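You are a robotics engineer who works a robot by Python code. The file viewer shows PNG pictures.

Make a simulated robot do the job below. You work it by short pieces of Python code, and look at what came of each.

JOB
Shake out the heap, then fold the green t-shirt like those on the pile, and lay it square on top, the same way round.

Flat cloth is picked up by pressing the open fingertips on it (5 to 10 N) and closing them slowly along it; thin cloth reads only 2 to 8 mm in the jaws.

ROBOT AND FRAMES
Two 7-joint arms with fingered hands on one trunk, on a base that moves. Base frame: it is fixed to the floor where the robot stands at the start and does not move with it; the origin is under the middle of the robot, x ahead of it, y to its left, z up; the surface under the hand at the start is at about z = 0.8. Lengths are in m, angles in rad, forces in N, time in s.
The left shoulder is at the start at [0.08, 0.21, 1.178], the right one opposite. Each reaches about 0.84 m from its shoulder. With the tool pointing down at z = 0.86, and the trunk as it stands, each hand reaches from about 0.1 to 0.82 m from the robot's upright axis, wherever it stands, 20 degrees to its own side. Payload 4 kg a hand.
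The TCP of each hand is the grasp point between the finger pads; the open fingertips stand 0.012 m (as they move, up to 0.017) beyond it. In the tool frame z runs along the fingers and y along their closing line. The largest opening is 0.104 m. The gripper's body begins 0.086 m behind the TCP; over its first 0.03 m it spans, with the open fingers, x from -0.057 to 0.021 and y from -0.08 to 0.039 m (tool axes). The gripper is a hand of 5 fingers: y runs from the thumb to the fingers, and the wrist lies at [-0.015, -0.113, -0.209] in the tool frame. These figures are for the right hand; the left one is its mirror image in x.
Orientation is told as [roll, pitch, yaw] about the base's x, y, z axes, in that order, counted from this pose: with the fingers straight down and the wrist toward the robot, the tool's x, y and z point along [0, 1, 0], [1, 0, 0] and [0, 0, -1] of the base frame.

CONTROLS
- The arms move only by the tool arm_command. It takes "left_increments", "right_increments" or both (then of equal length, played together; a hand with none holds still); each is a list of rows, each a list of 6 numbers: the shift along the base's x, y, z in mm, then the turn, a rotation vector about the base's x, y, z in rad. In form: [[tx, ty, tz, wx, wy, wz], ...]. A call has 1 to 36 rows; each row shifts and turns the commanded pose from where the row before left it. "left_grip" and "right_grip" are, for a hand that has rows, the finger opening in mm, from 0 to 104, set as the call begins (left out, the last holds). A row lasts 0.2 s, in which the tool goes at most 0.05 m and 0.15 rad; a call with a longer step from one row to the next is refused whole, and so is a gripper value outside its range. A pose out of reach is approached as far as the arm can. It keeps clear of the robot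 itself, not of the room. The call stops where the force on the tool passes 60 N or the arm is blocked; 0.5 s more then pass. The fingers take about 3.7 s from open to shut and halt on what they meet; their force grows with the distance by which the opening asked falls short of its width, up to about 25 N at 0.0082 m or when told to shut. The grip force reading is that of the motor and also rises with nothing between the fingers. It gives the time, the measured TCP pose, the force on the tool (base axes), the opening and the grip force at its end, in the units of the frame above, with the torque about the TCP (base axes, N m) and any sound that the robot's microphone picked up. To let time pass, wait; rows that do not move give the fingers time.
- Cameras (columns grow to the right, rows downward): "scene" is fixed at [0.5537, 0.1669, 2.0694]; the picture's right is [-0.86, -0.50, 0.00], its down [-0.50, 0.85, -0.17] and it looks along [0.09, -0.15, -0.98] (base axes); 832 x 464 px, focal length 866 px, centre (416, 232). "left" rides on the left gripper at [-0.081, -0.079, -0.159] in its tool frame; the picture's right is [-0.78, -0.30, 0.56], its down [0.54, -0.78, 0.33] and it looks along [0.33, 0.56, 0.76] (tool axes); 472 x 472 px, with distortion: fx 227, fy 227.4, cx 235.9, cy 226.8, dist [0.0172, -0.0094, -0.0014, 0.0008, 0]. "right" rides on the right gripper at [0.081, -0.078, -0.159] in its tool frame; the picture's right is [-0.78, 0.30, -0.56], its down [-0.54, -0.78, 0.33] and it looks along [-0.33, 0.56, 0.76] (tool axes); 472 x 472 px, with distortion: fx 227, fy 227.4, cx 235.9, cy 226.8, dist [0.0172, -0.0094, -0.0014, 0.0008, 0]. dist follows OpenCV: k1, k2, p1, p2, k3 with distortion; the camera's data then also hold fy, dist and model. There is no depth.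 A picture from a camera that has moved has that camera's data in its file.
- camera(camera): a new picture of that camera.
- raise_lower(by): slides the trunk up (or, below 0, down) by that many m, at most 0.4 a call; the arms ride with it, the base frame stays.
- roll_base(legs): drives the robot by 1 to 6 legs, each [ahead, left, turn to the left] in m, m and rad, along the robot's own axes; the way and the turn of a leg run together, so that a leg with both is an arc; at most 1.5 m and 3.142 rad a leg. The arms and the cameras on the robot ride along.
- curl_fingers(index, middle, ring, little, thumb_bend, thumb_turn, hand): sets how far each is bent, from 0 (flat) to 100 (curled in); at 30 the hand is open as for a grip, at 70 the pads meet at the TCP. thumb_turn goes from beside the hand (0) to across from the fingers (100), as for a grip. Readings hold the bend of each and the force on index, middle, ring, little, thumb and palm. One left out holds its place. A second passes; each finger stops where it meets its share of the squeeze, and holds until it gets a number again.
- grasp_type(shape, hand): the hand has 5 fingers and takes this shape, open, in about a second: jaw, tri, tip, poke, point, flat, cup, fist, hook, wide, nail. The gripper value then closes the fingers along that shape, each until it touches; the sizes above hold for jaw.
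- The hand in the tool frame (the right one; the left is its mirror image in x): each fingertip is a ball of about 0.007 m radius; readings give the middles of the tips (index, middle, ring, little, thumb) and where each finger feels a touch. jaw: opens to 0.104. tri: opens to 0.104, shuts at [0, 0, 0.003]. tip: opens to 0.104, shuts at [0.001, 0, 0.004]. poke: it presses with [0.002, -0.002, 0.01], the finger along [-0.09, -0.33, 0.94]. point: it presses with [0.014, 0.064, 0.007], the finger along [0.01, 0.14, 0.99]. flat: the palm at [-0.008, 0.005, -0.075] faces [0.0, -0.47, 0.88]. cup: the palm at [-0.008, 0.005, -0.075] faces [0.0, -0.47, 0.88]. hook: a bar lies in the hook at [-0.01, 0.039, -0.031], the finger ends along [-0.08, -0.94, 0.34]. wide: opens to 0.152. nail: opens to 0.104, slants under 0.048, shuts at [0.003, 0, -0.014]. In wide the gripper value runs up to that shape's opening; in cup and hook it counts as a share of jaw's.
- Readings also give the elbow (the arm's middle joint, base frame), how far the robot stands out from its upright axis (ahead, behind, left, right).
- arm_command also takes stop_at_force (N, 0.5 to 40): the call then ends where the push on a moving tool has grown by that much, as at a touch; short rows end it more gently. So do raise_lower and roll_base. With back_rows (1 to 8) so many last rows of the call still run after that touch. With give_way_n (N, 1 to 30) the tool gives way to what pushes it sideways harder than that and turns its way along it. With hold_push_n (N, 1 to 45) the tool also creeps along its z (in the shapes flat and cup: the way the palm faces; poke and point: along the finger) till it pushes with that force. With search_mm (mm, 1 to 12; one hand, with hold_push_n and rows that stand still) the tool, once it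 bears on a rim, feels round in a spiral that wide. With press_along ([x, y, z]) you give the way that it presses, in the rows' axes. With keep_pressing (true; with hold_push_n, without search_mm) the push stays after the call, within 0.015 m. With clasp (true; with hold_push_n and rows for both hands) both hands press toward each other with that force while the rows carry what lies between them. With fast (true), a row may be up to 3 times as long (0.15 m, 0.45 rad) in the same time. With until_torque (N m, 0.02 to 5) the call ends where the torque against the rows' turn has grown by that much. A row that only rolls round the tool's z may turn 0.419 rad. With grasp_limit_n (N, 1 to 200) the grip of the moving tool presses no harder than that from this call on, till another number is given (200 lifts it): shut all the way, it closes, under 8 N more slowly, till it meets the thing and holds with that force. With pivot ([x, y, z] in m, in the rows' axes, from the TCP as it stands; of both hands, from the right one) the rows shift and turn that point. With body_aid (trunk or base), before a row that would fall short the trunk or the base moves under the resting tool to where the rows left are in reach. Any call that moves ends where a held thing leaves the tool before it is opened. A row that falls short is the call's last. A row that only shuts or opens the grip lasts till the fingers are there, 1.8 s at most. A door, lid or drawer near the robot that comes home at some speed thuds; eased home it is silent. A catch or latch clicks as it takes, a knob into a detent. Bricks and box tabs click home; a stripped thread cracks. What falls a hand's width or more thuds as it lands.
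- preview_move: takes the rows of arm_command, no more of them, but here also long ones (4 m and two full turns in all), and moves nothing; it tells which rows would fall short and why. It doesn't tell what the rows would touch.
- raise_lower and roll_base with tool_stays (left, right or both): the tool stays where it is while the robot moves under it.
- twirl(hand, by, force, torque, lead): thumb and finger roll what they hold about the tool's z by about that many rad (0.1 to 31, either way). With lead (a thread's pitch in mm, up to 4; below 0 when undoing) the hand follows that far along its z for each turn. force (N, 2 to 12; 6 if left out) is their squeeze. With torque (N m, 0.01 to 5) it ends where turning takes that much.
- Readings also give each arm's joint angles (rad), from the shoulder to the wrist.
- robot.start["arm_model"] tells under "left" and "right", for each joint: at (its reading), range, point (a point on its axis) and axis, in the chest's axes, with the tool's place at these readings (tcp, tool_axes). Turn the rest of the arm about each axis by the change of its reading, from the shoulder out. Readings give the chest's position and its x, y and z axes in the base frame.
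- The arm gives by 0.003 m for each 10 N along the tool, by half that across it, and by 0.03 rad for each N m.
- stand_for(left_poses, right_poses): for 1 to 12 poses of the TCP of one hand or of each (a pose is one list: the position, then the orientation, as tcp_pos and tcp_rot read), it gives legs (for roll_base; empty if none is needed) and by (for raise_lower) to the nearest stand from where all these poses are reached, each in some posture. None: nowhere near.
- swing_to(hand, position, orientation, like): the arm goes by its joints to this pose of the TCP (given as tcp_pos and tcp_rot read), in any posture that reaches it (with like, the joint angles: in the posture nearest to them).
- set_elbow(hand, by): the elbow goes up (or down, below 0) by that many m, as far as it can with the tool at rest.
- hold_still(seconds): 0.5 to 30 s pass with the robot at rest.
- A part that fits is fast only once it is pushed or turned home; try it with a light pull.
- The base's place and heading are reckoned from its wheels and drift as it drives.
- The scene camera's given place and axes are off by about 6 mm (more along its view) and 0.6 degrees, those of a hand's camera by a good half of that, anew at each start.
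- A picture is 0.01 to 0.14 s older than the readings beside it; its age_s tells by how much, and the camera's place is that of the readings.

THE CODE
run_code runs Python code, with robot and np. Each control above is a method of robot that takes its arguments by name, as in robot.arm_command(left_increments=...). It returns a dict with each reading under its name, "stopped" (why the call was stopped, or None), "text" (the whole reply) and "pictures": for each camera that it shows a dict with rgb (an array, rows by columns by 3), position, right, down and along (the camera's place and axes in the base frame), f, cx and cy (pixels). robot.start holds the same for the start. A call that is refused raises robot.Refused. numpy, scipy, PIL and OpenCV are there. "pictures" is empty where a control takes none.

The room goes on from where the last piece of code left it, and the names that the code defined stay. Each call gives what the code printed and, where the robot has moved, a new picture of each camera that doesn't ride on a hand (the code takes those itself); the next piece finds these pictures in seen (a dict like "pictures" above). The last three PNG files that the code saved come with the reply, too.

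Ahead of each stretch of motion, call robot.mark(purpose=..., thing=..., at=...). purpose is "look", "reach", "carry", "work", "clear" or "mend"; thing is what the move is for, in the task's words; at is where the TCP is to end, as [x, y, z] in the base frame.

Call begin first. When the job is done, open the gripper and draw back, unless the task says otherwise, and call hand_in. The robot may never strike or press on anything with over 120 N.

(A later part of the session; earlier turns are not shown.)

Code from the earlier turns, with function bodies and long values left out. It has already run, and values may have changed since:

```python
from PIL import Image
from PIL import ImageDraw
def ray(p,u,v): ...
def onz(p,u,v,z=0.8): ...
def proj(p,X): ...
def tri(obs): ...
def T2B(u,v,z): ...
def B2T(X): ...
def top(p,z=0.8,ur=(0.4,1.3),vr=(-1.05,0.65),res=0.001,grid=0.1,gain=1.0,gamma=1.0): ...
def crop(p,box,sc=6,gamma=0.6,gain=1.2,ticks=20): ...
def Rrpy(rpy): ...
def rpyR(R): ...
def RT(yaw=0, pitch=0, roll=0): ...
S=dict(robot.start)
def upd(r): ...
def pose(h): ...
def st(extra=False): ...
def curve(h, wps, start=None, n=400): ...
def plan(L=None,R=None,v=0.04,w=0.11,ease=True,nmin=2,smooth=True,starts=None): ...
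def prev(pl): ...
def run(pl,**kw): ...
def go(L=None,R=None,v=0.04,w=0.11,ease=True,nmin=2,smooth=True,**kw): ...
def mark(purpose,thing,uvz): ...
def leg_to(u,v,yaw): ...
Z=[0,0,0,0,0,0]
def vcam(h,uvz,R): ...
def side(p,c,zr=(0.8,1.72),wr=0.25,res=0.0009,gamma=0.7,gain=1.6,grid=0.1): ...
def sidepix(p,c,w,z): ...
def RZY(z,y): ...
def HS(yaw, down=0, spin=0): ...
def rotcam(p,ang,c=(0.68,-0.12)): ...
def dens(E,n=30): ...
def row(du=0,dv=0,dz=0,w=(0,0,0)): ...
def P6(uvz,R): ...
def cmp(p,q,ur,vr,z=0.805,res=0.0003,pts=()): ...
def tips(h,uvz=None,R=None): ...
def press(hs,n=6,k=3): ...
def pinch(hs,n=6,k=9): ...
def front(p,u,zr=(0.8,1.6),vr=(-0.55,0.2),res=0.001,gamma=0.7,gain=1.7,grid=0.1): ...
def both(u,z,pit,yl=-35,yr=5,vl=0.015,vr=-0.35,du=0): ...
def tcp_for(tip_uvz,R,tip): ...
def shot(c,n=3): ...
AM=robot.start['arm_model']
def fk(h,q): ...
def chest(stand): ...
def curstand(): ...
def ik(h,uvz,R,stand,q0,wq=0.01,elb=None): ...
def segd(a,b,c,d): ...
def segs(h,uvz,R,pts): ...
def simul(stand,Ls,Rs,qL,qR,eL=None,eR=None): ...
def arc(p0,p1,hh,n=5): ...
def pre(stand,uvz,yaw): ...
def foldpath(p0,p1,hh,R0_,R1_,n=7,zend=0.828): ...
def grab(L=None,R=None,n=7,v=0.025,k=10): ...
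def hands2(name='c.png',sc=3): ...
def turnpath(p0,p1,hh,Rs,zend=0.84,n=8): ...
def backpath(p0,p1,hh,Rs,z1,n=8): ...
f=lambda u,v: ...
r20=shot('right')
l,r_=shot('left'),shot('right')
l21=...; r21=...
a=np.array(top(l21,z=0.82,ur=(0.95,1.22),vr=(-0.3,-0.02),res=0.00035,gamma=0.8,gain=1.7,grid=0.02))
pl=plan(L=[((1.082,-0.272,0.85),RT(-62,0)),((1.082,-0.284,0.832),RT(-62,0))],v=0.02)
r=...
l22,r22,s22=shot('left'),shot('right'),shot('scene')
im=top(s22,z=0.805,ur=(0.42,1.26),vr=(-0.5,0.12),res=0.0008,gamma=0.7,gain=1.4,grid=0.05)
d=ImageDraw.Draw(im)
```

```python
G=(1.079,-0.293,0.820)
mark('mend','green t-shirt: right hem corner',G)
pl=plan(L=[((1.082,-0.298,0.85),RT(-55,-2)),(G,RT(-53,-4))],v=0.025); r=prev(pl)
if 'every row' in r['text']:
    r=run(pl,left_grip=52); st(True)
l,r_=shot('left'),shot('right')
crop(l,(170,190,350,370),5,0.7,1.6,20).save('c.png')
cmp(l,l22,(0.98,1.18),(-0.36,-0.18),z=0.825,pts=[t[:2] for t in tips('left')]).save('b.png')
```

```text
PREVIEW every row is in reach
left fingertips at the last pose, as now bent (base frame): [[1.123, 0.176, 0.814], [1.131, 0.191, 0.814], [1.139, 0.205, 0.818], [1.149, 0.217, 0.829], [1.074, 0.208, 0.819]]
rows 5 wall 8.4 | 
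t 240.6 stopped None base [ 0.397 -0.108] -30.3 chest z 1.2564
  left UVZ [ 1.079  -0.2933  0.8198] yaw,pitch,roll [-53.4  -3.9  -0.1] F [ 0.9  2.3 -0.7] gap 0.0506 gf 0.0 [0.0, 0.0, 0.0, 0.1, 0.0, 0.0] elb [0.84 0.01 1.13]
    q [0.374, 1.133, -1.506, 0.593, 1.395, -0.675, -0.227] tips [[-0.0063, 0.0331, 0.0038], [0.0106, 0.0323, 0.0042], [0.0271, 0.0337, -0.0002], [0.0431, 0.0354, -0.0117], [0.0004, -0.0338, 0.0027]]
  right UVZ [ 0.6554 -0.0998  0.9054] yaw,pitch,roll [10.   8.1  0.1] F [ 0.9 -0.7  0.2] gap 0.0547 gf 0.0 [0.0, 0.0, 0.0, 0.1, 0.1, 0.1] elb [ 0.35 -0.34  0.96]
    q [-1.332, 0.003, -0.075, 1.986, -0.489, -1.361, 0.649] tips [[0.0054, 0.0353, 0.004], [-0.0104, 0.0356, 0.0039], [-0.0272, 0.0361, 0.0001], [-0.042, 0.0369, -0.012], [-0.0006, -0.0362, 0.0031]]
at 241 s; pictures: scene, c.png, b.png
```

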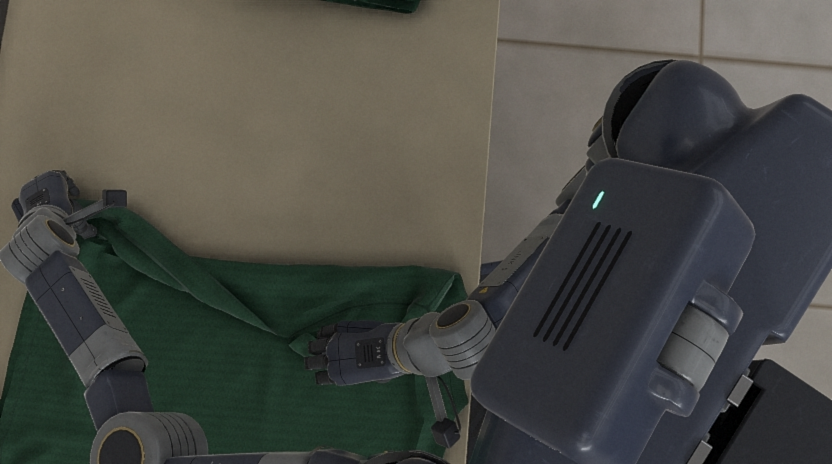

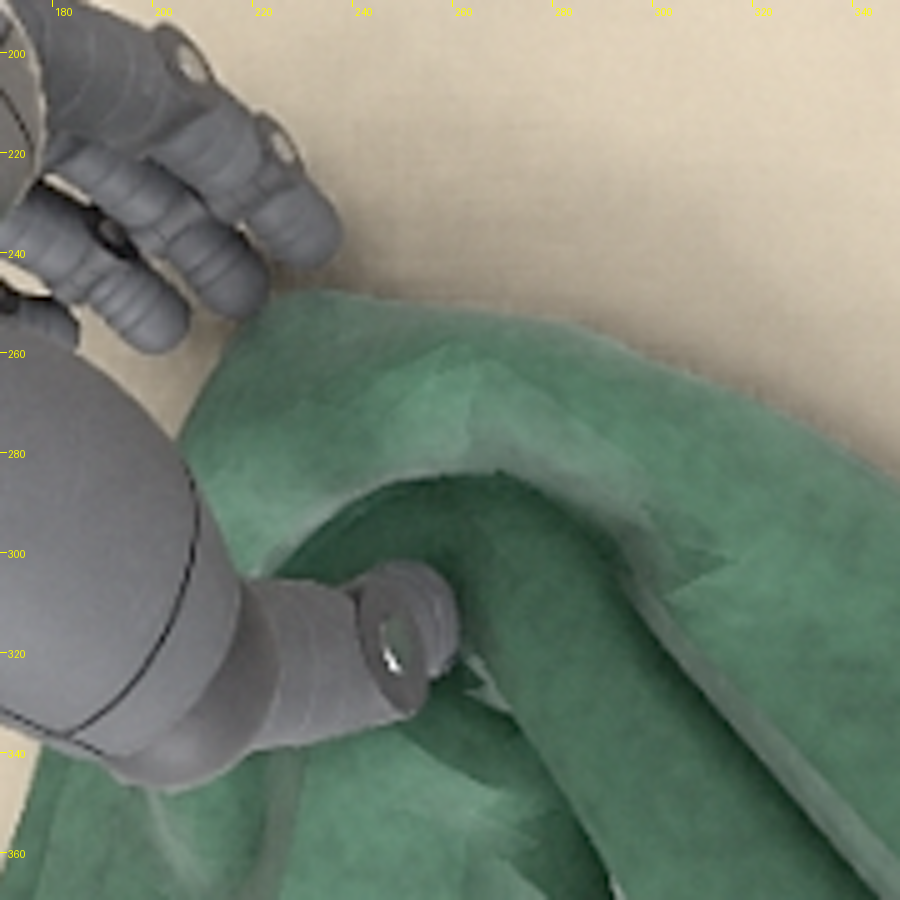

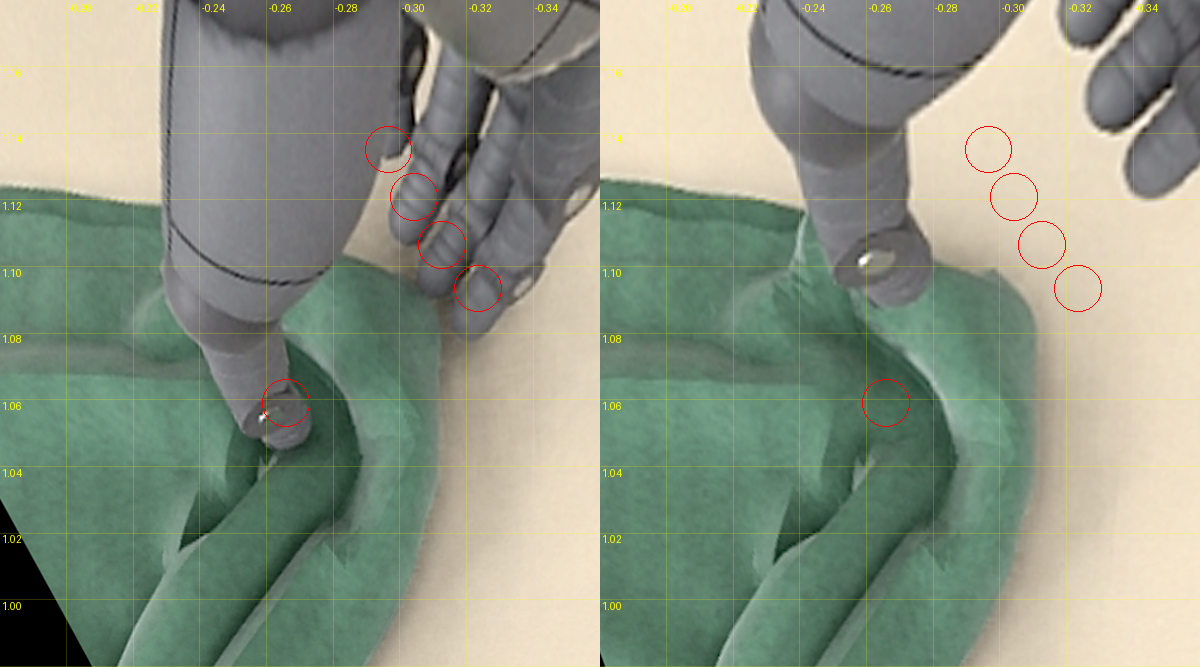

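```python
r=run({'left_increments':[row(-0.0015,0.002,0)]*3+[row(0,0,0.004)]*5+[Z]*2},left_grip=0); st(True)
l,r_=shot('left'),shot('right')
crop(l,(170,190,350,370),5,0.7,1.6,20).save('b.png')
if not r['stopped']:
    pl=plan(L=[((1.078,-0.283,0.862),RT(-58,0)),((1.082,-0.262,0.882),RT(-64,8))],v=0.02); r=prev(pl)
    if 'every row' in r['text']:
        r=run(pl); st(True)
    l23,r23,s23=shot('left'),shot('right'),shot('scene')
    Image.fromarray(np.hstack([crop(l23,(150,200,400,450),3,0.7,1.6,20),crop(r23,(260,100,385,225),6,0.7,1.6,20)])).save('c.png')
    im=top(s23,z=0.805,ur=(0.42,1.26),vr=(-0.5,0.12),res=0.0008,gamma=0.7,gain=1.4,grid=0.05); d=ImageDraw.Draw(im)
    d.line([f(0.5,-0.259),f(1.15,-0.238)],fill='red'); im.save('a.png')
```

```text
rows 10 wall 36.8 | 
t 243.1 stopped None base [ 0.397 -0.108] -30.3 chest z 1.2564
  left UVZ [ 1.0747 -0.2877  0.8393] yaw,pitch,roll [-53.4  -3.9  -0.1] F [-1.5  1.1 -2.6] gap 0.0 gf 24.9 [0.1, 0.0, 0.0, 0.1, 0.0, 0.0] elb [0.84 0.03 1.14]
    q [0.438, 1.157, -1.524, 0.709, 1.342, -0.714, -0.145] tips [[-0.0067, 0.0063, 0.0056], [0.0118, 0.005, 0.0059], [0.0268, -0.0002, 0.0001], [0.0425, 0.0013, -0.0117], [0.0, -0.0085, 0.0042]]
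  right UVZ [ 0.6554 -0.0998  0.9053] yaw,pitch,roll [10.   8.1  0.1] F [ 0.9 -0.7  0.3] gap 0.0547 gf 0.0 [0.0, 0.0, 0.1, 0.1, 0.1, 0.1] elb [ 0.35 -0.34  0.96]
    q [-1.332, 0.003, -0.075, 1.986, -0.489, -1.361, 0.649] tips [[0.0054, 0.0353, 0.004], [-0.0104, 0.0356, 0.0039], [-0.0272, 0.0361, 0.0001], [-0.042, 0.0369, -0.012], [-0.0006, -0.0362, 0.0031]]
PREVIEW every row is in reach
left fingertips at the last pose, as now bent (base frame): [[1.091, 0.215, 0.878], [1.103, 0.232, 0.878], [1.107, 0.245, 0.882], [1.117, 0.258, 0.895], [1.083, 0.229, 0.877]]
rows 5 wall 28.5 | 
t 244.8 stopped None base [ 0.397 -0.108] -30.3 chest z 1.2564
  left UVZ [ 1.0821 -0.2614  0.8827] yaw,pitch,roll [-63.7   7.8  -0.4] F [-0.2 -0.2 -1.6] gap 0.0 gf 25.0 [0.0, 0.0, 0.1, 0.0, 0.0, 0.1] elb [0.83 0.09 1.12]
    q [0.67, 1.096, -1.405, 0.908, 1.489, -0.693, -0.557] tips [[-0.0055, 0.0068, 0.0055], [0.014, 0.0049, 0.0054], [0.0268, -0.0002, 0.0001], [0.0425, 0.0013, -0.0117], [0.0, -0.0085, 0.0042]]
  right UVZ [ 0.6555 -0.0997  0.9052] yaw,pitch,roll [10.   8.1  0.1] F [ 0.4 -0.8  0.6] gap 0.0547 gf 0.1 [0.0, 0.0, 0.0, 0.0, 0.0, 0.0] elb [ 0.35 -0.34  0.96]
    q [-1.332, 0.003, -0.075, 1.986, -0.487, -1.361, 0.649] tips [[0.0054, 0.0353, 0.004], [-0.0104, 0.0356, 0.0039], [-0.0272, 0.0361, 0.0001], [-0.042, 0.0369, -0.012], [-0.0006, -0.0362, 0.0031]]
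at 245 s; pictures: scene, b.png, c.png, a.png
```

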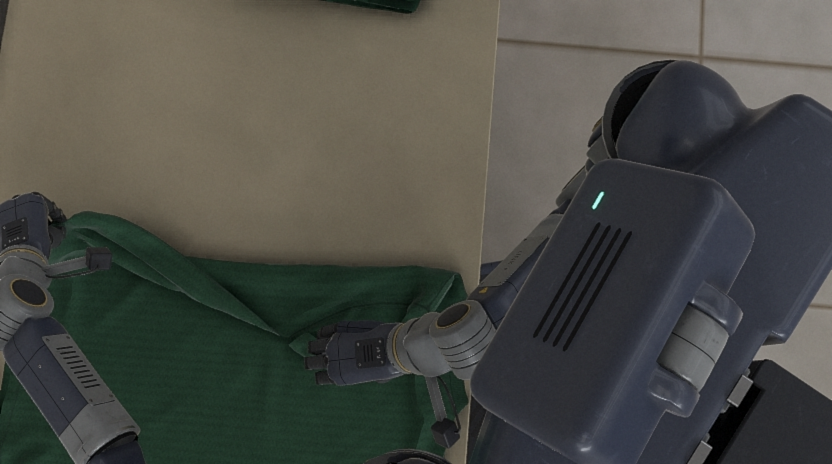

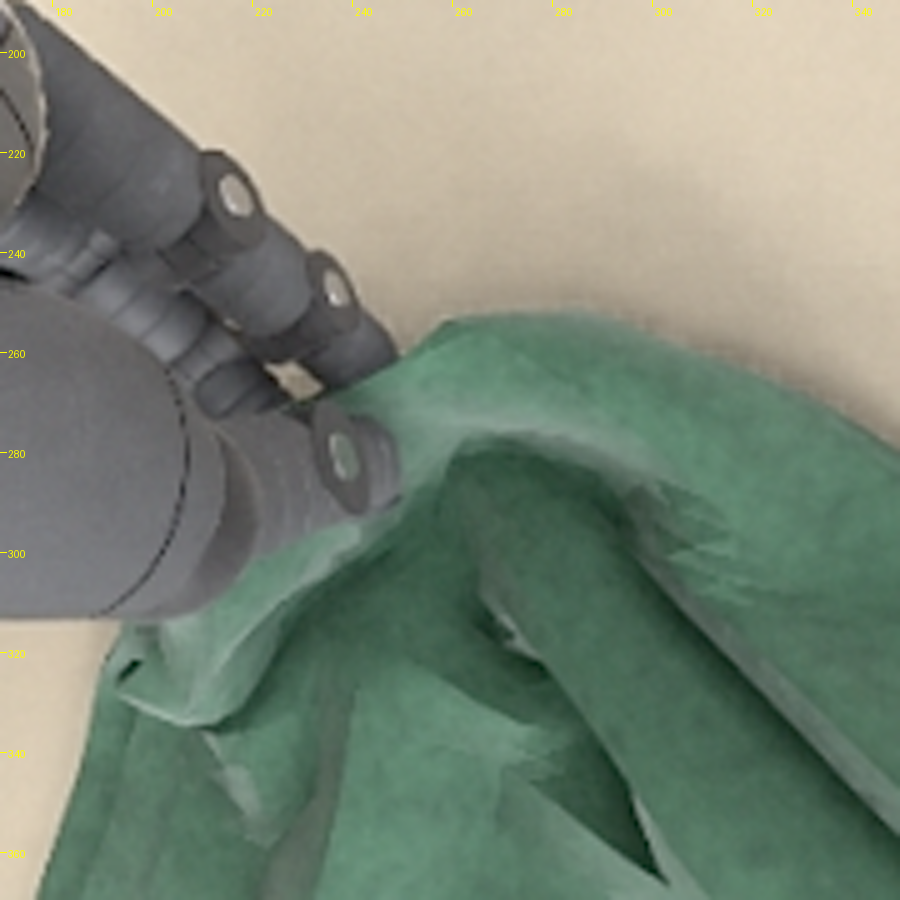

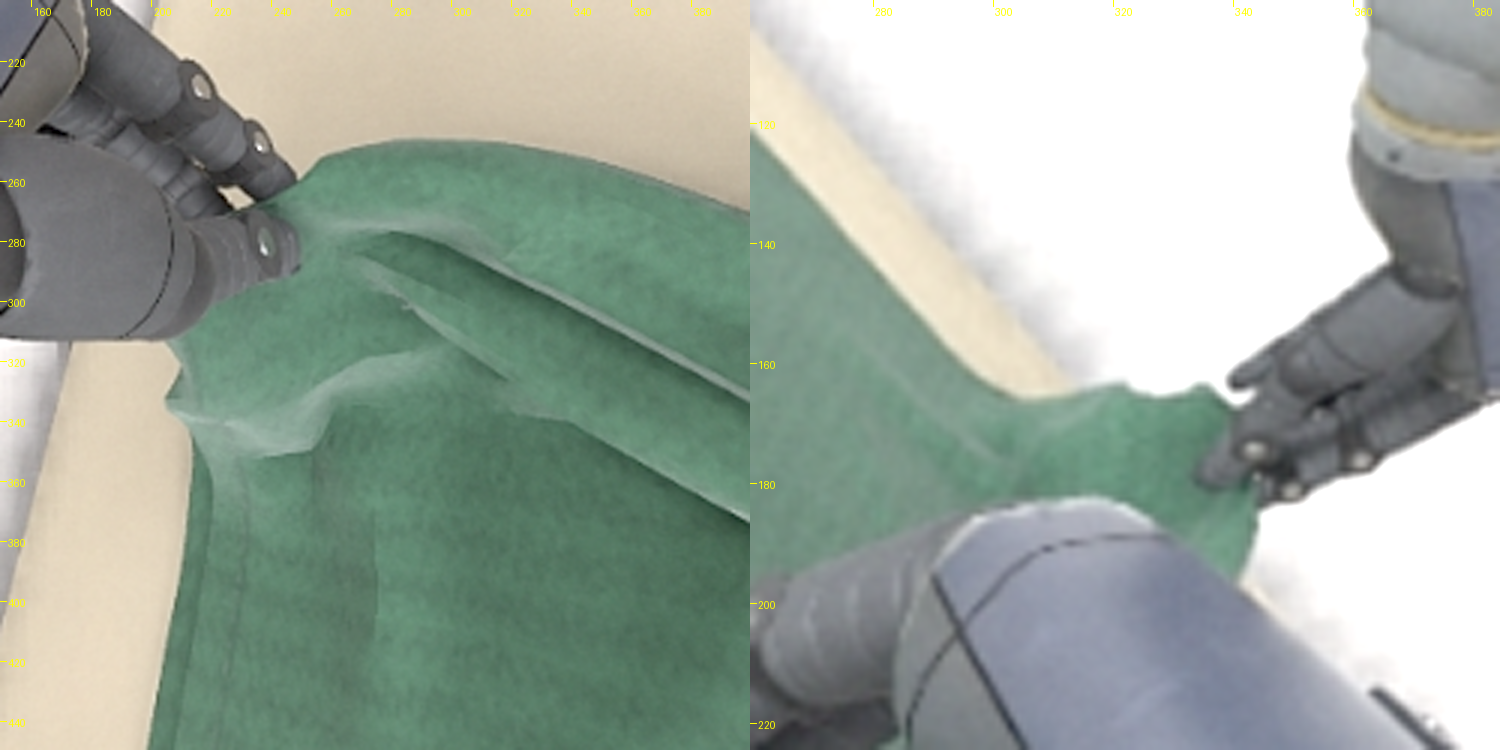

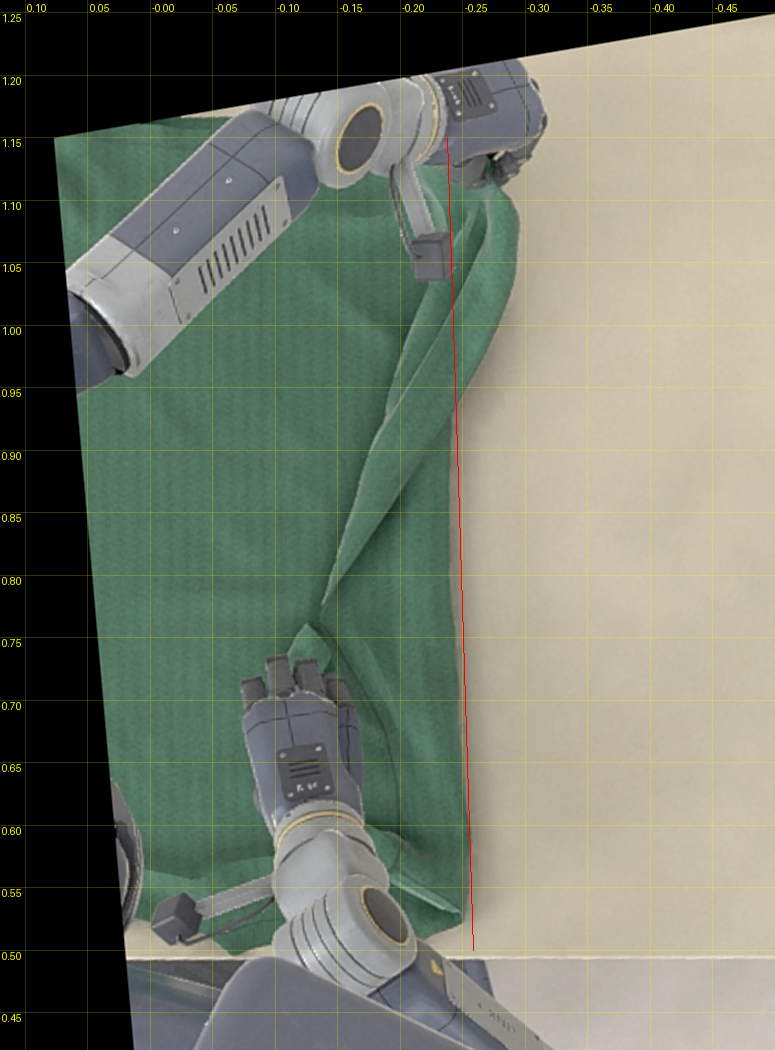

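```python
for path in ([((1.10,-0.25,0.893),RT(-68,25)),((1.112,-0.21,0.882),RT(-70,38)),((1.122,-0.165,0.845),RT(-70,44))],
             [((1.10,-0.25,0.893),RT(-64,22)),((1.112,-0.21,0.882),RT(-62,34)),((1.122,-0.165,0.845),RT(-60,40))]):
    pl=plan(L=path,v=0.02); r=prev(pl)
    q=np.array(S['left_joint angles'])
    for p,R_ in path:
        q,e,pts=ik('left',p,R_,curstand(),q); print(np.round(q,2),round(e,4),np.round(pts[3],2),np.round(pts[5],2))
```

```text
PREVIEW every row is in reach
left fingertips at the last pose, as now bent (base frame): [[1.087, 0.318, 0.846], [1.1, 0.334, 0.845], [1.104, 0.348, 0.845], [1.11, 0.364, 0.855], [1.082, 0.331, 0.836]]
[ 0.73  0.91 -1.11  0.84  1.77 -0.7  -1.19] 0.0 [0.79 0.1  1.07] [ 1.04 -0.07  1.03]
[ 0.73  0.81 -0.85  0.63  2.05 -0.91 -1.71] 0.0 [0.77 0.09 1.04] [1.05 0.   0.98]
[ 0.62  0.91 -0.67  0.14  2.23 -1.18 -2.1 ] 0.0 [0.79 0.07 1.06] [1.06 0.05 0.92]
PREVIEW every row is in reach
left fingertips at the last pose, as now bent (base frame): [[1.089, 0.319, 0.845], [1.099, 0.336, 0.844], [1.101, 0.351, 0.845], [1.105, 0.367, 0.855], [1.082, 0.331, 0.836]]
[ 0.76  0.94 -1.22  0.91  1.67 -0.62 -0.97] 0.0 [0.8  0.11 1.07] [ 1.03 -0.08  1.04]
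[ 0.82  0.76 -0.98  0.85  1.89 -0.68 -1.46] 0.0 [0.76 0.11 1.03] [ 1.03 -0.02  0.99]
[ 0.8   0.71 -0.78  0.63  2.09 -0.83 -1.84] 0.0 [0.74 0.1  1.02] [1.02 0.03 0.93]
at 245 s; pictures: scene
```

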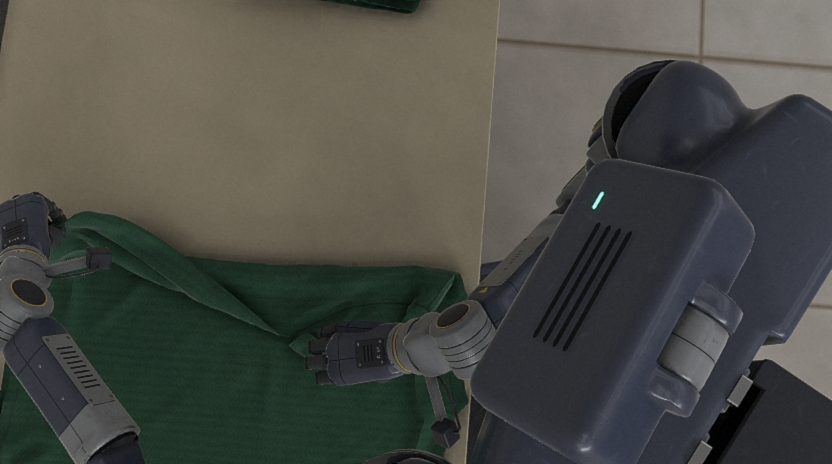

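```python
mark('work','green t-shirt: fold the right side in',(1.122,-0.165,0.845))
pl=plan(L=[((1.10,-0.252,0.892),RT(-67,28)),((1.114,-0.215,0.884),RT(-67,44))],v=0.02); r=prev(pl)
if 'every row' in r['text']:
    r=run(pl); st(True)
def look(boxl=(150,200,400,450),boxr=(260,100,385,225),line=((0.5,-0.259),(1.15,-0.238))):
    l,r_,s=shot('left'),shot('right'),shot('scene')
    a=crop(l,boxl,3,0.7,1.6,20); b=crop(r_,boxr,6,0.7,1.6,20).resize(a.size)
    Image.fromarray(np.hstack([a,b])).save('c.png')
    im=top(s,z=0.805,ur=(0.42,1.26),vr=(-0.5,0.12),res=0.0008,gamma=0.7,gain=1.4,grid=0.05); d=ImageDraw.Draw(im)
    d.line([f(*line[0]),f(*line[1])],fill='red'); im.save('a.png'); return l,r_,s
l24,r24,s24=look()
```

```text
PREVIEW every row is in reach
left fingertips at the last pose, as now bent (base frame): [[1.101, 0.27, 0.885], [1.114, 0.286, 0.884], [1.117, 0.3, 0.884], [1.123, 0.316, 0.894], [1.096, 0.282, 0.875]]
rows 8 wall 39.9 | 
t 246.9 stopped None base [ 0.397 -0.108] -30.3 chest z 1.2565
  left UVZ [ 1.1138 -0.2151  0.8842] yaw,pitch,roll [-67.4  44.2   0.7] F [ 0.1 -1.3 -0.7] gap 0.0 gf 24.9 [0.0, 0.1, 0.0, 0.0, 0.0, 0.0] elb [0.76 0.09 1.03]
    q [0.73, 0.745, -0.785, 0.658, 2.136, -0.885, -1.834] tips [[-0.0055, 0.0068, 0.0055], [0.014, 0.0049, 0.0054], [0.0268, -0.0002, 0.0001], [0.0425, 0.0013, -0.0117], [0.0, -0.0082, 0.004]]
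  right UVZ [ 0.6556 -0.0996  0.9052] yaw,pitch,roll [10.   8.1  0.1] F [ 0.5 -0.7  0.6] gap 0.0547 gf 0.0 [0.0, 0.0, 0.0, 0.0, 0.0, 0.0] elb [ 0.35 -0.34  0.96]
    q [-1.332, 0.003, -0.075, 1.986, -0.487, -1.36, 0.649] tips [[0.0054, 0.0353, 0.004], [-0.0104, 0.0356, 0.0039], [-0.0272, 0.0361, 0.0001], [-0.042, 0.0369, -0.012], [-0.0006, -0.0362, 0.0031]]
at 247 s; pictures: scene, c.png, a.png
```

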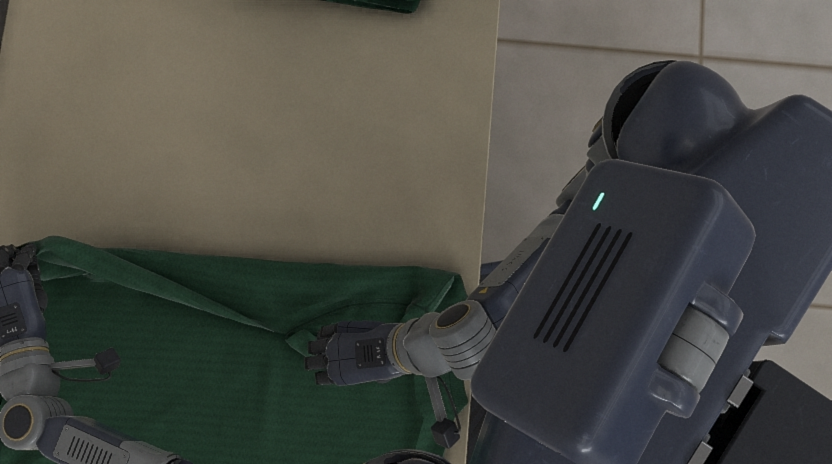

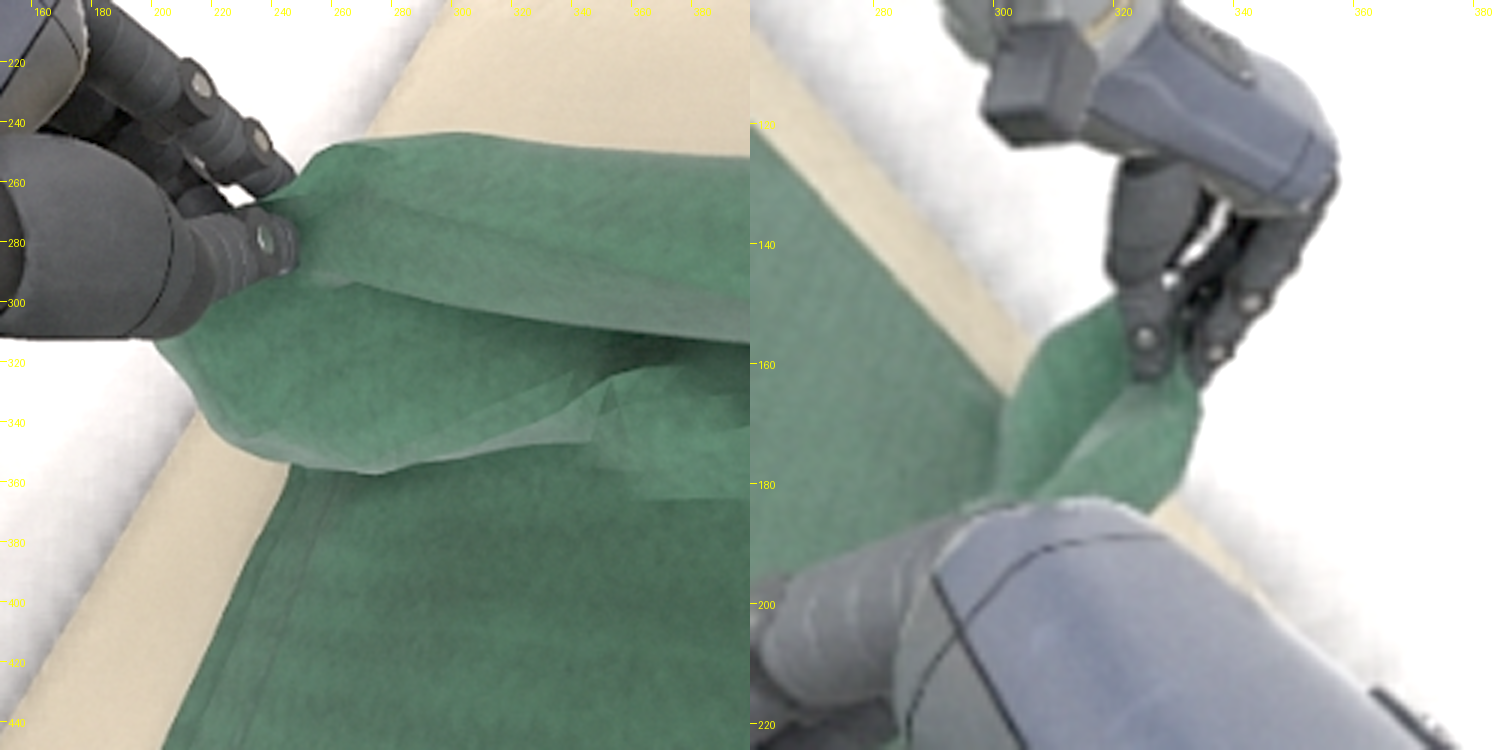

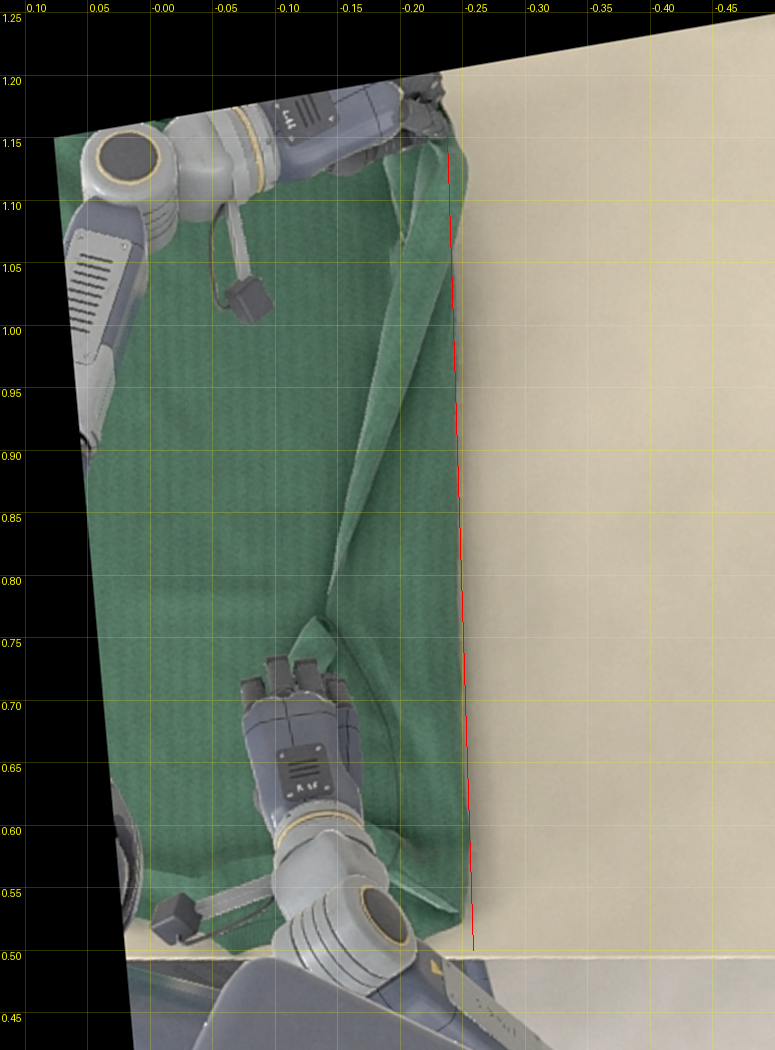

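```python
mark('work','green t-shirt: fold the right side in',(1.124,-0.15,0.845))
pl=plan(L=[((1.12,-0.175,0.872),RT(-64,43)),((1.124,-0.15,0.846),RT(-62,42))],v=0.018); r=prev(pl)
if 'every row' in r['text']:
    r=run(pl); st(True)
l25,r25,s25=look(boxr=(240,90,365,215))
top(l25,z=0.815,ur=(0.93,1.2),vr=(-0.3,-0.02),res=0.00035,gamma=0.8,gain=1.7,grid=0.02).save('b.png')
```

```text
PREVIEW every row is in reach
left fingertips at the last pose, as now bent (base frame): [[1.084, 0.333, 0.847], [1.095, 0.35, 0.845], [1.097, 0.365, 0.845], [1.101, 0.381, 0.856], [1.078, 0.345, 0.837]]
rows 7 wall 31.9 | 
t 249.1 stopped None base [ 0.397 -0.108] -30.3 chest z 1.2564
  left UVZ [ 1.1237 -0.1497  0.8454] yaw,pitch,roll [-61.8  42.   -0.7] F [-0.   0.7 -1.2] gap 0.0 gf 24.5 [0.0, 0.0, 0.0, 0.0, 0.0, 0.1] elb [0.75 0.1  1.03]
    q [0.806, 0.742, -0.77, 0.539, 2.152, -0.944, -1.913] tips [[-0.0055, 0.0068, 0.0055], [0.014, 0.0049, 0.0054], [0.0268, -0.0002, 0.0001], [0.0425, 0.0013, -0.0117], [0.0, -0.0082, 0.004]]
  right UVZ [ 0.6555 -0.0997  0.9052] yaw,pitch,roll [10.   8.1  0.1] F [ 0.5 -0.8  0.6] gap 0.0547 gf 0.0 [0.0, 0.0, 0.0, 0.0, 0.0, 0.1] elb [ 0.35 -0.34  0.96]
    q [-1.33, 0.002, -0.075, 1.986, -0.487, -1.36, 0.648] tips [[0.0054, 0.0353, 0.004], [-0.0104, 0.0356, 0.0039], [-0.0272, 0.0361, 0.0001], [-0.042, 0.0369, -0.012], [-0.0006, -0.0362, 0.0031]]
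at 249 s; pictures: scene, c.png, a.png, b.png
```

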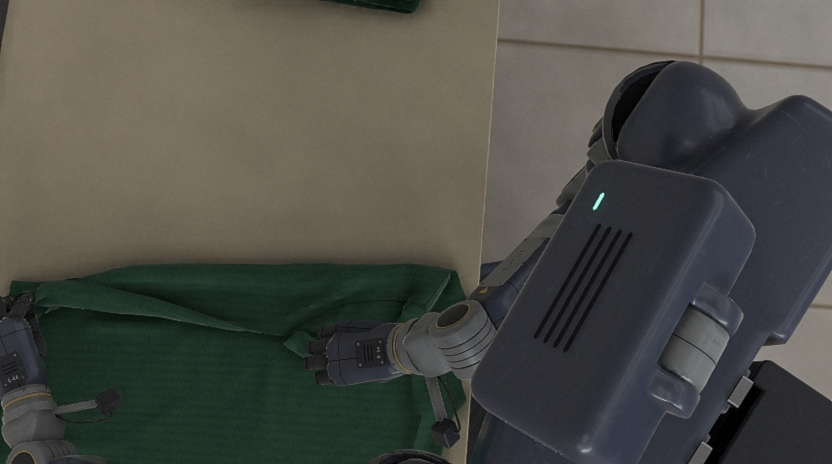

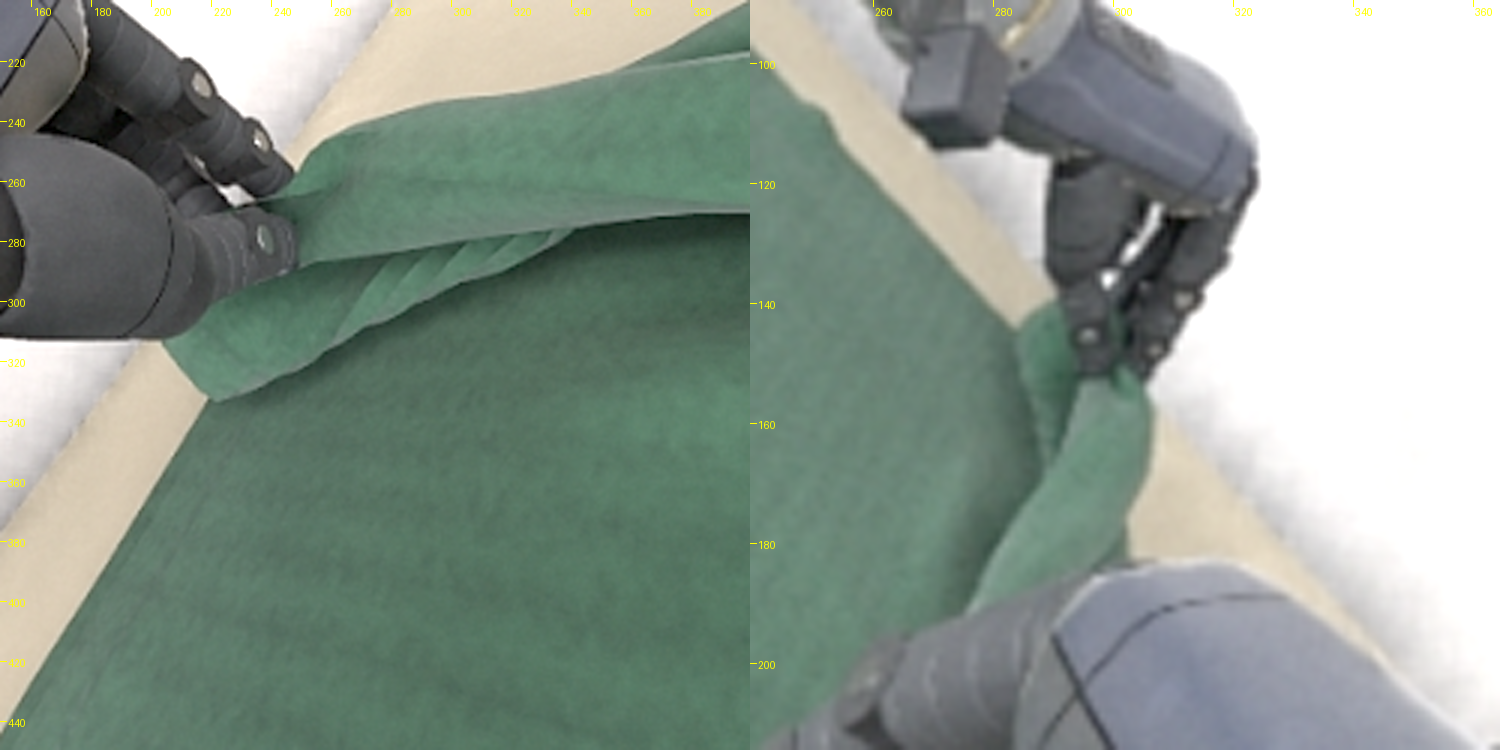

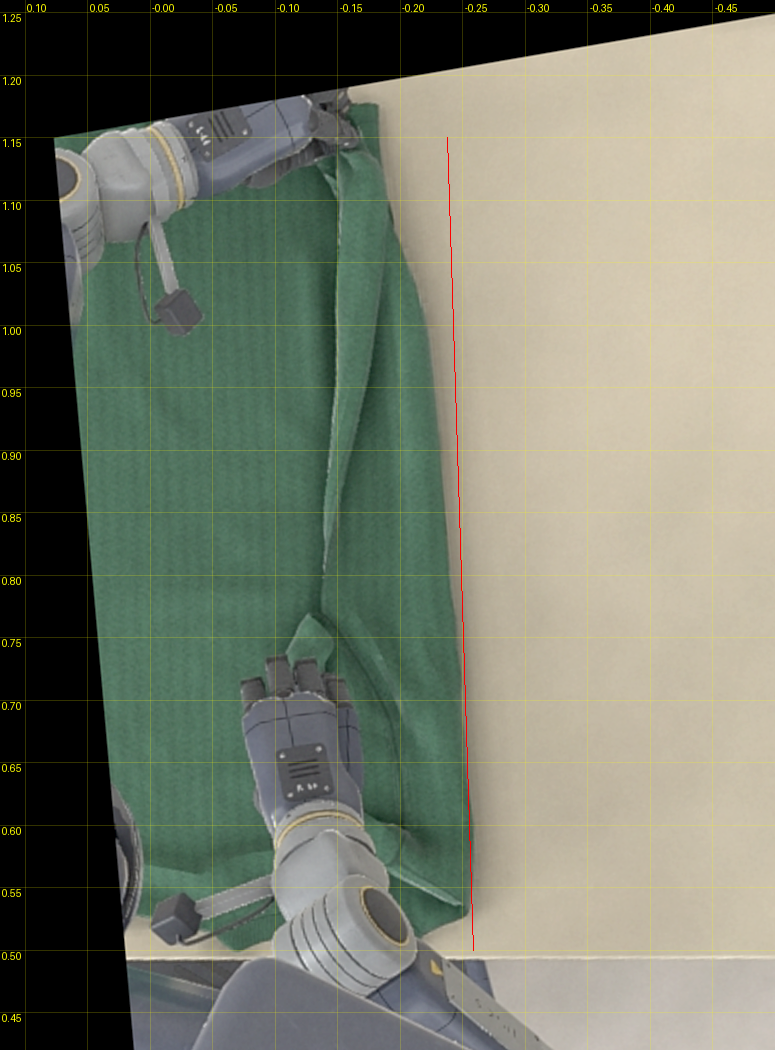

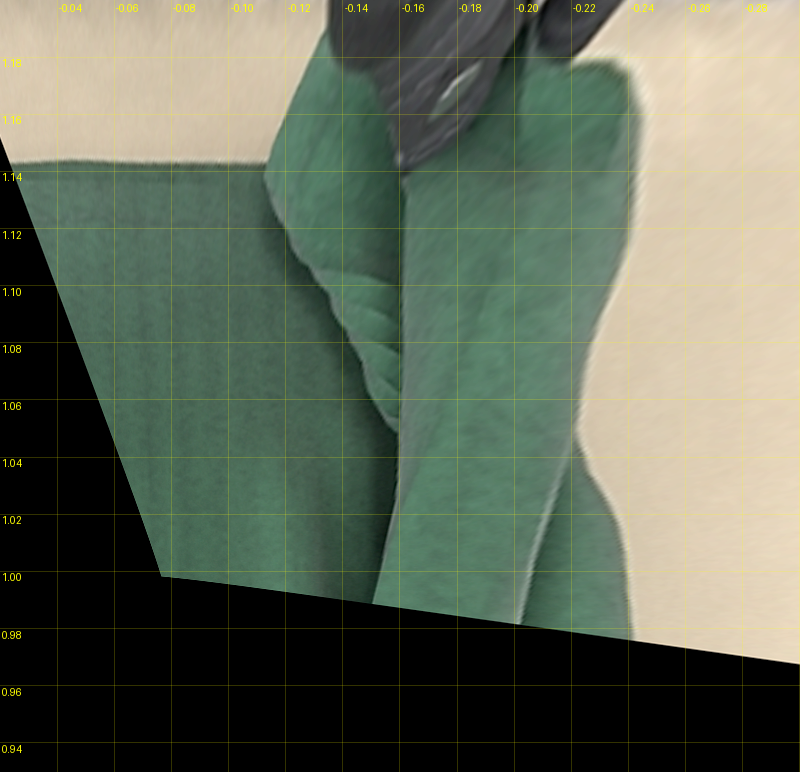

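```python
out=[np.array(top(x,z=0.805,ur=(0.6,1.25),vr=(-0.3,0.25),res=0.0011,gamma=0.8,gain=1.6,grid=0.05)) for x in (r20,r22,r24,r25)]
Image.fromarray(np.hstack(out)).save('a.png')
crop(s25,(0,230,200,380),7,0.55,1.6,20).save('b.png')
```

```text
at 249 s; pictures: a.png, b.png
```

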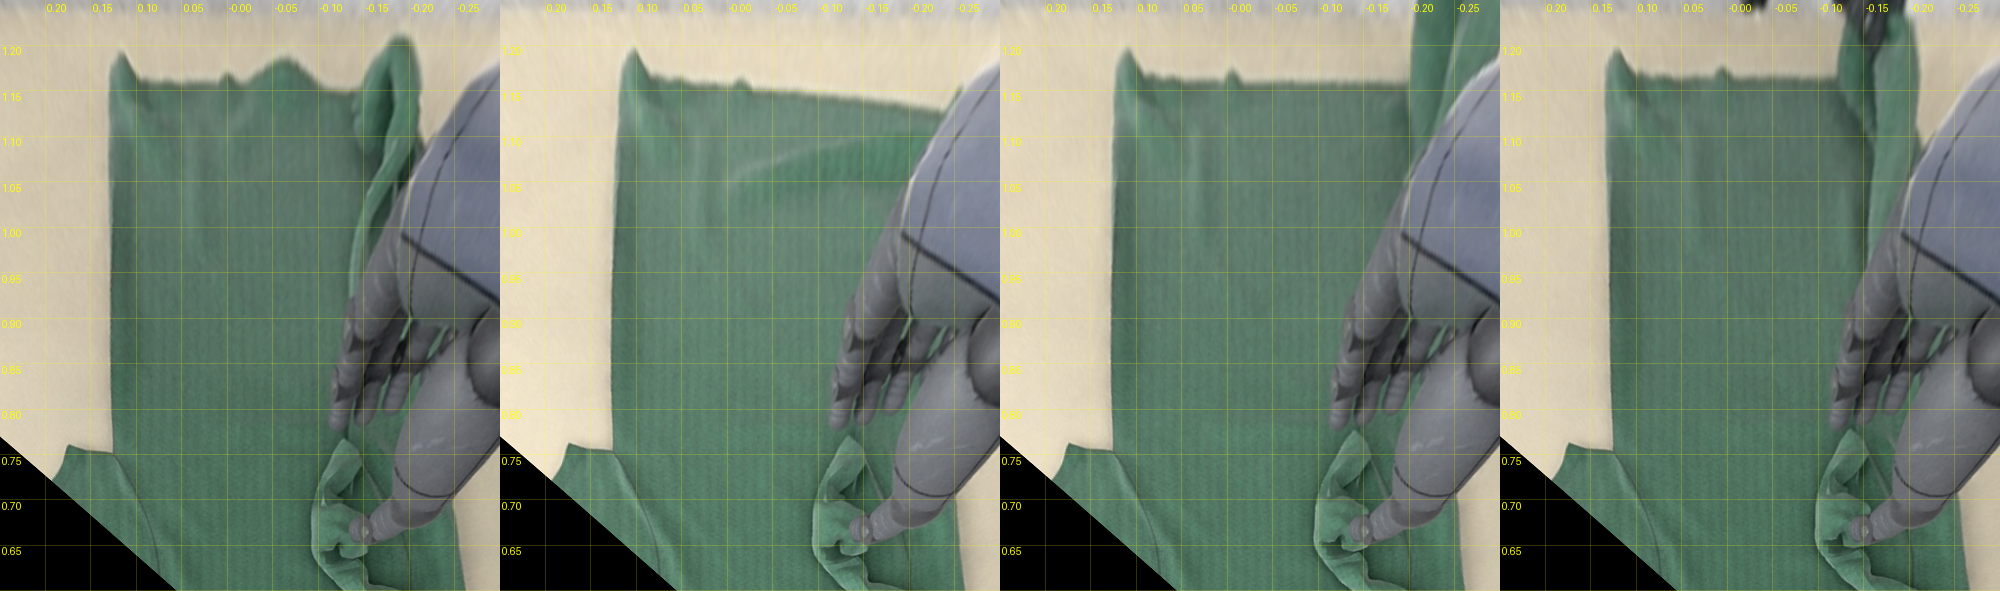

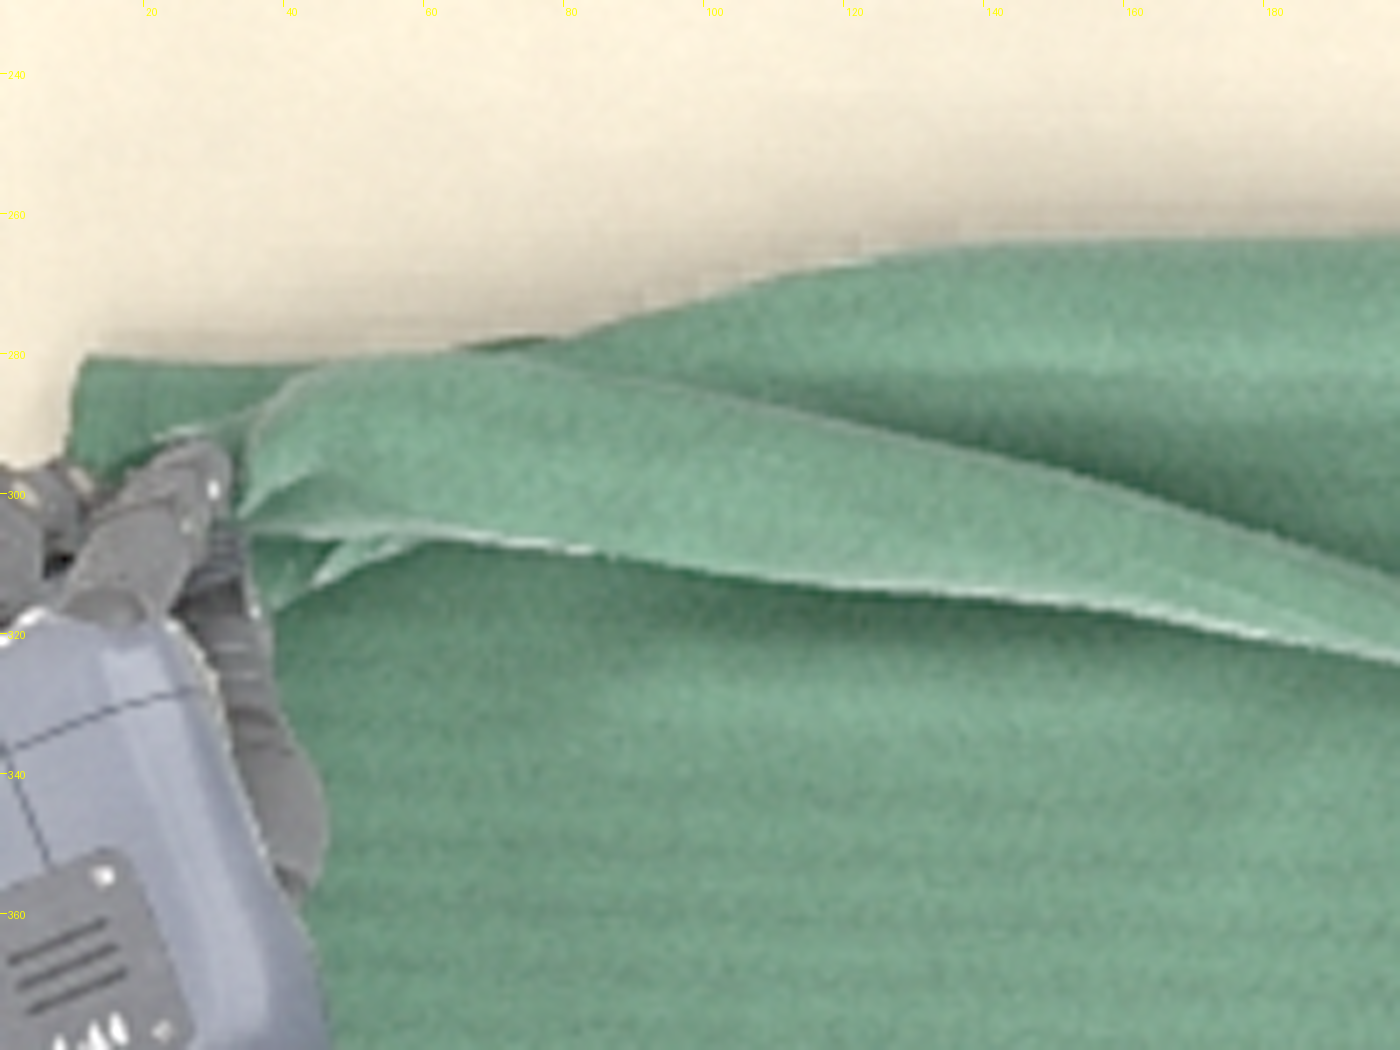

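```python
print(np.round(AM['left']['range'],2))
q0=np.array(S['left_joint angles']); cs=curstand()
def tab(R): return np.round(np.array([B2T(R[:,i]) for i in range(3)]),2)
for yaw in(-90,-110,-130,-150):
  for pitch,roll in [(0,0),(-15,0),(0,-20),(0,20),(-15,-20),(-15,20),(-30,0),(-30,20),(-30,-20),(10,30),(10,-30)]:
    R_=RT(yaw,pitch,roll); q,e,pts=ik('left',(1.115,-0.17,0.86),R_,cs,np.array([0.7,1,-1.2,0.7,1.6,-0.7,-1.5]))
    if e<0.004: print(yaw,pitch,roll,np.round(q,2),round(e,3),'elb',np.round(pts[3],2),'wr',np.round(pts[5],2),'x',tab(R_)[0],'z',tab(R_)[2])
```

```text
[[-1.87  1.87]
 [-1.15  2.16]
 [-2.57  2.57]
 [ 0.03  2.57]
 [-2.86  2.86]
 [-2.01  2.01]
 [-3.    3.  ]]
-90 0 0 [ 0.41  1.23 -1.08  0.08  1.74 -1.21 -1.6 ] 0.0 elb [0.85 0.02 1.15] wr [ 1.13 -0.06  1.07] x [ 1. -0.  0.] z [ 0.  0. -1.]
-90 -15 0 [ 0.31  1.27 -1.23  0.08  1.59 -1.2  -1.39] 0.002 elb [ 0.85 -0.01  1.16] wr [ 1.12 -0.11  1.09] x [ 1. -0.  0.] z [ 0.    0.26 -0.97]
-90 0 20 [ 0.77  1.04 -1.3   0.83  1.52 -0.84 -1.37] 0.0 elb [0.81 0.12 1.1 ] wr [ 1.06 -0.06  1.06] x [ 0.94 -0.    0.34] z [ 0.34  0.   -0.94]
-90 -15 20 [ 0.65  1.15 -1.42  0.79  1.33 -0.91 -1.12] 0.0 elb [0.84 0.09 1.13] wr [ 1.06 -0.11  1.08] x [ 0.94 -0.09  0.33] z [ 0.34  0.24 -0.91]
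-90 -30 20 [ 0.47  1.23 -1.51  0.65  1.23 -1.03 -1.  ] 0.0 elb [0.85 0.04 1.16] wr [ 1.06 -0.17  1.09] x [ 0.94 -0.17  0.3 ] z [ 0.34  0.47 -0.81]
-90 10 30 [ 0.91  0.87 -1.24  0.97  1.56 -0.67 -1.59] 0.0 elb [0.77 0.14 1.06] wr [ 1.02 -0.03  1.03] x [0.87 0.09 0.49] z [ 0.5  -0.15 -0.85]
-110 0 20 [ 0.63  1.1  -1.16  0.51  1.72 -1.11 -1.91] 0.0 elb [0.83 0.08 1.12] wr [ 1.1  -0.04  1.06] x [ 0.88 -0.32  0.34] z [ 0.32 -0.12 -0.94]
-110 -15 20 [ 0.61  1.16 -1.34  0.66  1.52 -1.04 -1.65] 0.0 elb [0.84 0.08 1.13] wr [ 1.08 -0.1   1.08] x [ 0.85 -0.4   0.33] z [ 0.4   0.11 -0.91]
-110 -30 20 [ 0.53  1.21 -1.49  0.69  1.33 -1.04 -1.42] 0.0 elb [0.85 0.05 1.15] wr [ 1.06 -0.15  1.09] x [ 0.82 -0.48  0.3 ] z [ 0.48  0.32 -0.81]
-110 10 30 [ 0.75  0.97 -1.05  0.61  1.81 -1.05 -2.13] 0.0 elb [0.8  0.1  1.08] wr [ 1.08 -0.    1.03] x [ 0.84 -0.21  0.49] z [ 0.42 -0.31 -0.85]
-130 -15 20 [ 0.51  1.19 -1.25  0.42  1.62 -1.22 -2.15] 0.0 elb [0.85 0.05 1.14] wr [ 1.11 -0.09  1.08] x [ 0.66 -0.67  0.33] z [ 0.42 -0.03 -0.91]
-130 -30 20 [ 0.55  1.21 -1.45  0.67  1.43 -1.09 -1.86] 0.0 elb [0.85 0.06 1.15] wr [ 1.07 -0.14  1.09] x [ 0.61 -0.74  0.3 ] z [ 0.56  0.14 -0.81]
-150 -15 20 [ 0.35  1.26 -1.18  0.08  1.65 -1.39 -2.63] 0.003 elb [0.85 0.   1.16] wr [ 1.13 -0.09  1.09] x [ 0.39 -0.86  0.33] z [ 0.38 -0.17 -0.91]
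-150 -30 20 [ 0.54  1.21 -1.4   0.59  1.5  -1.19 -2.31] 0.0 elb [0.85 0.06 1.15] wr [ 1.08 -0.12  1.09] x [ 0.32 -0.9   0.3 ] z [ 0.58 -0.06 -0.81]
at 249 s; pictures: none, as the robot has not moved
```

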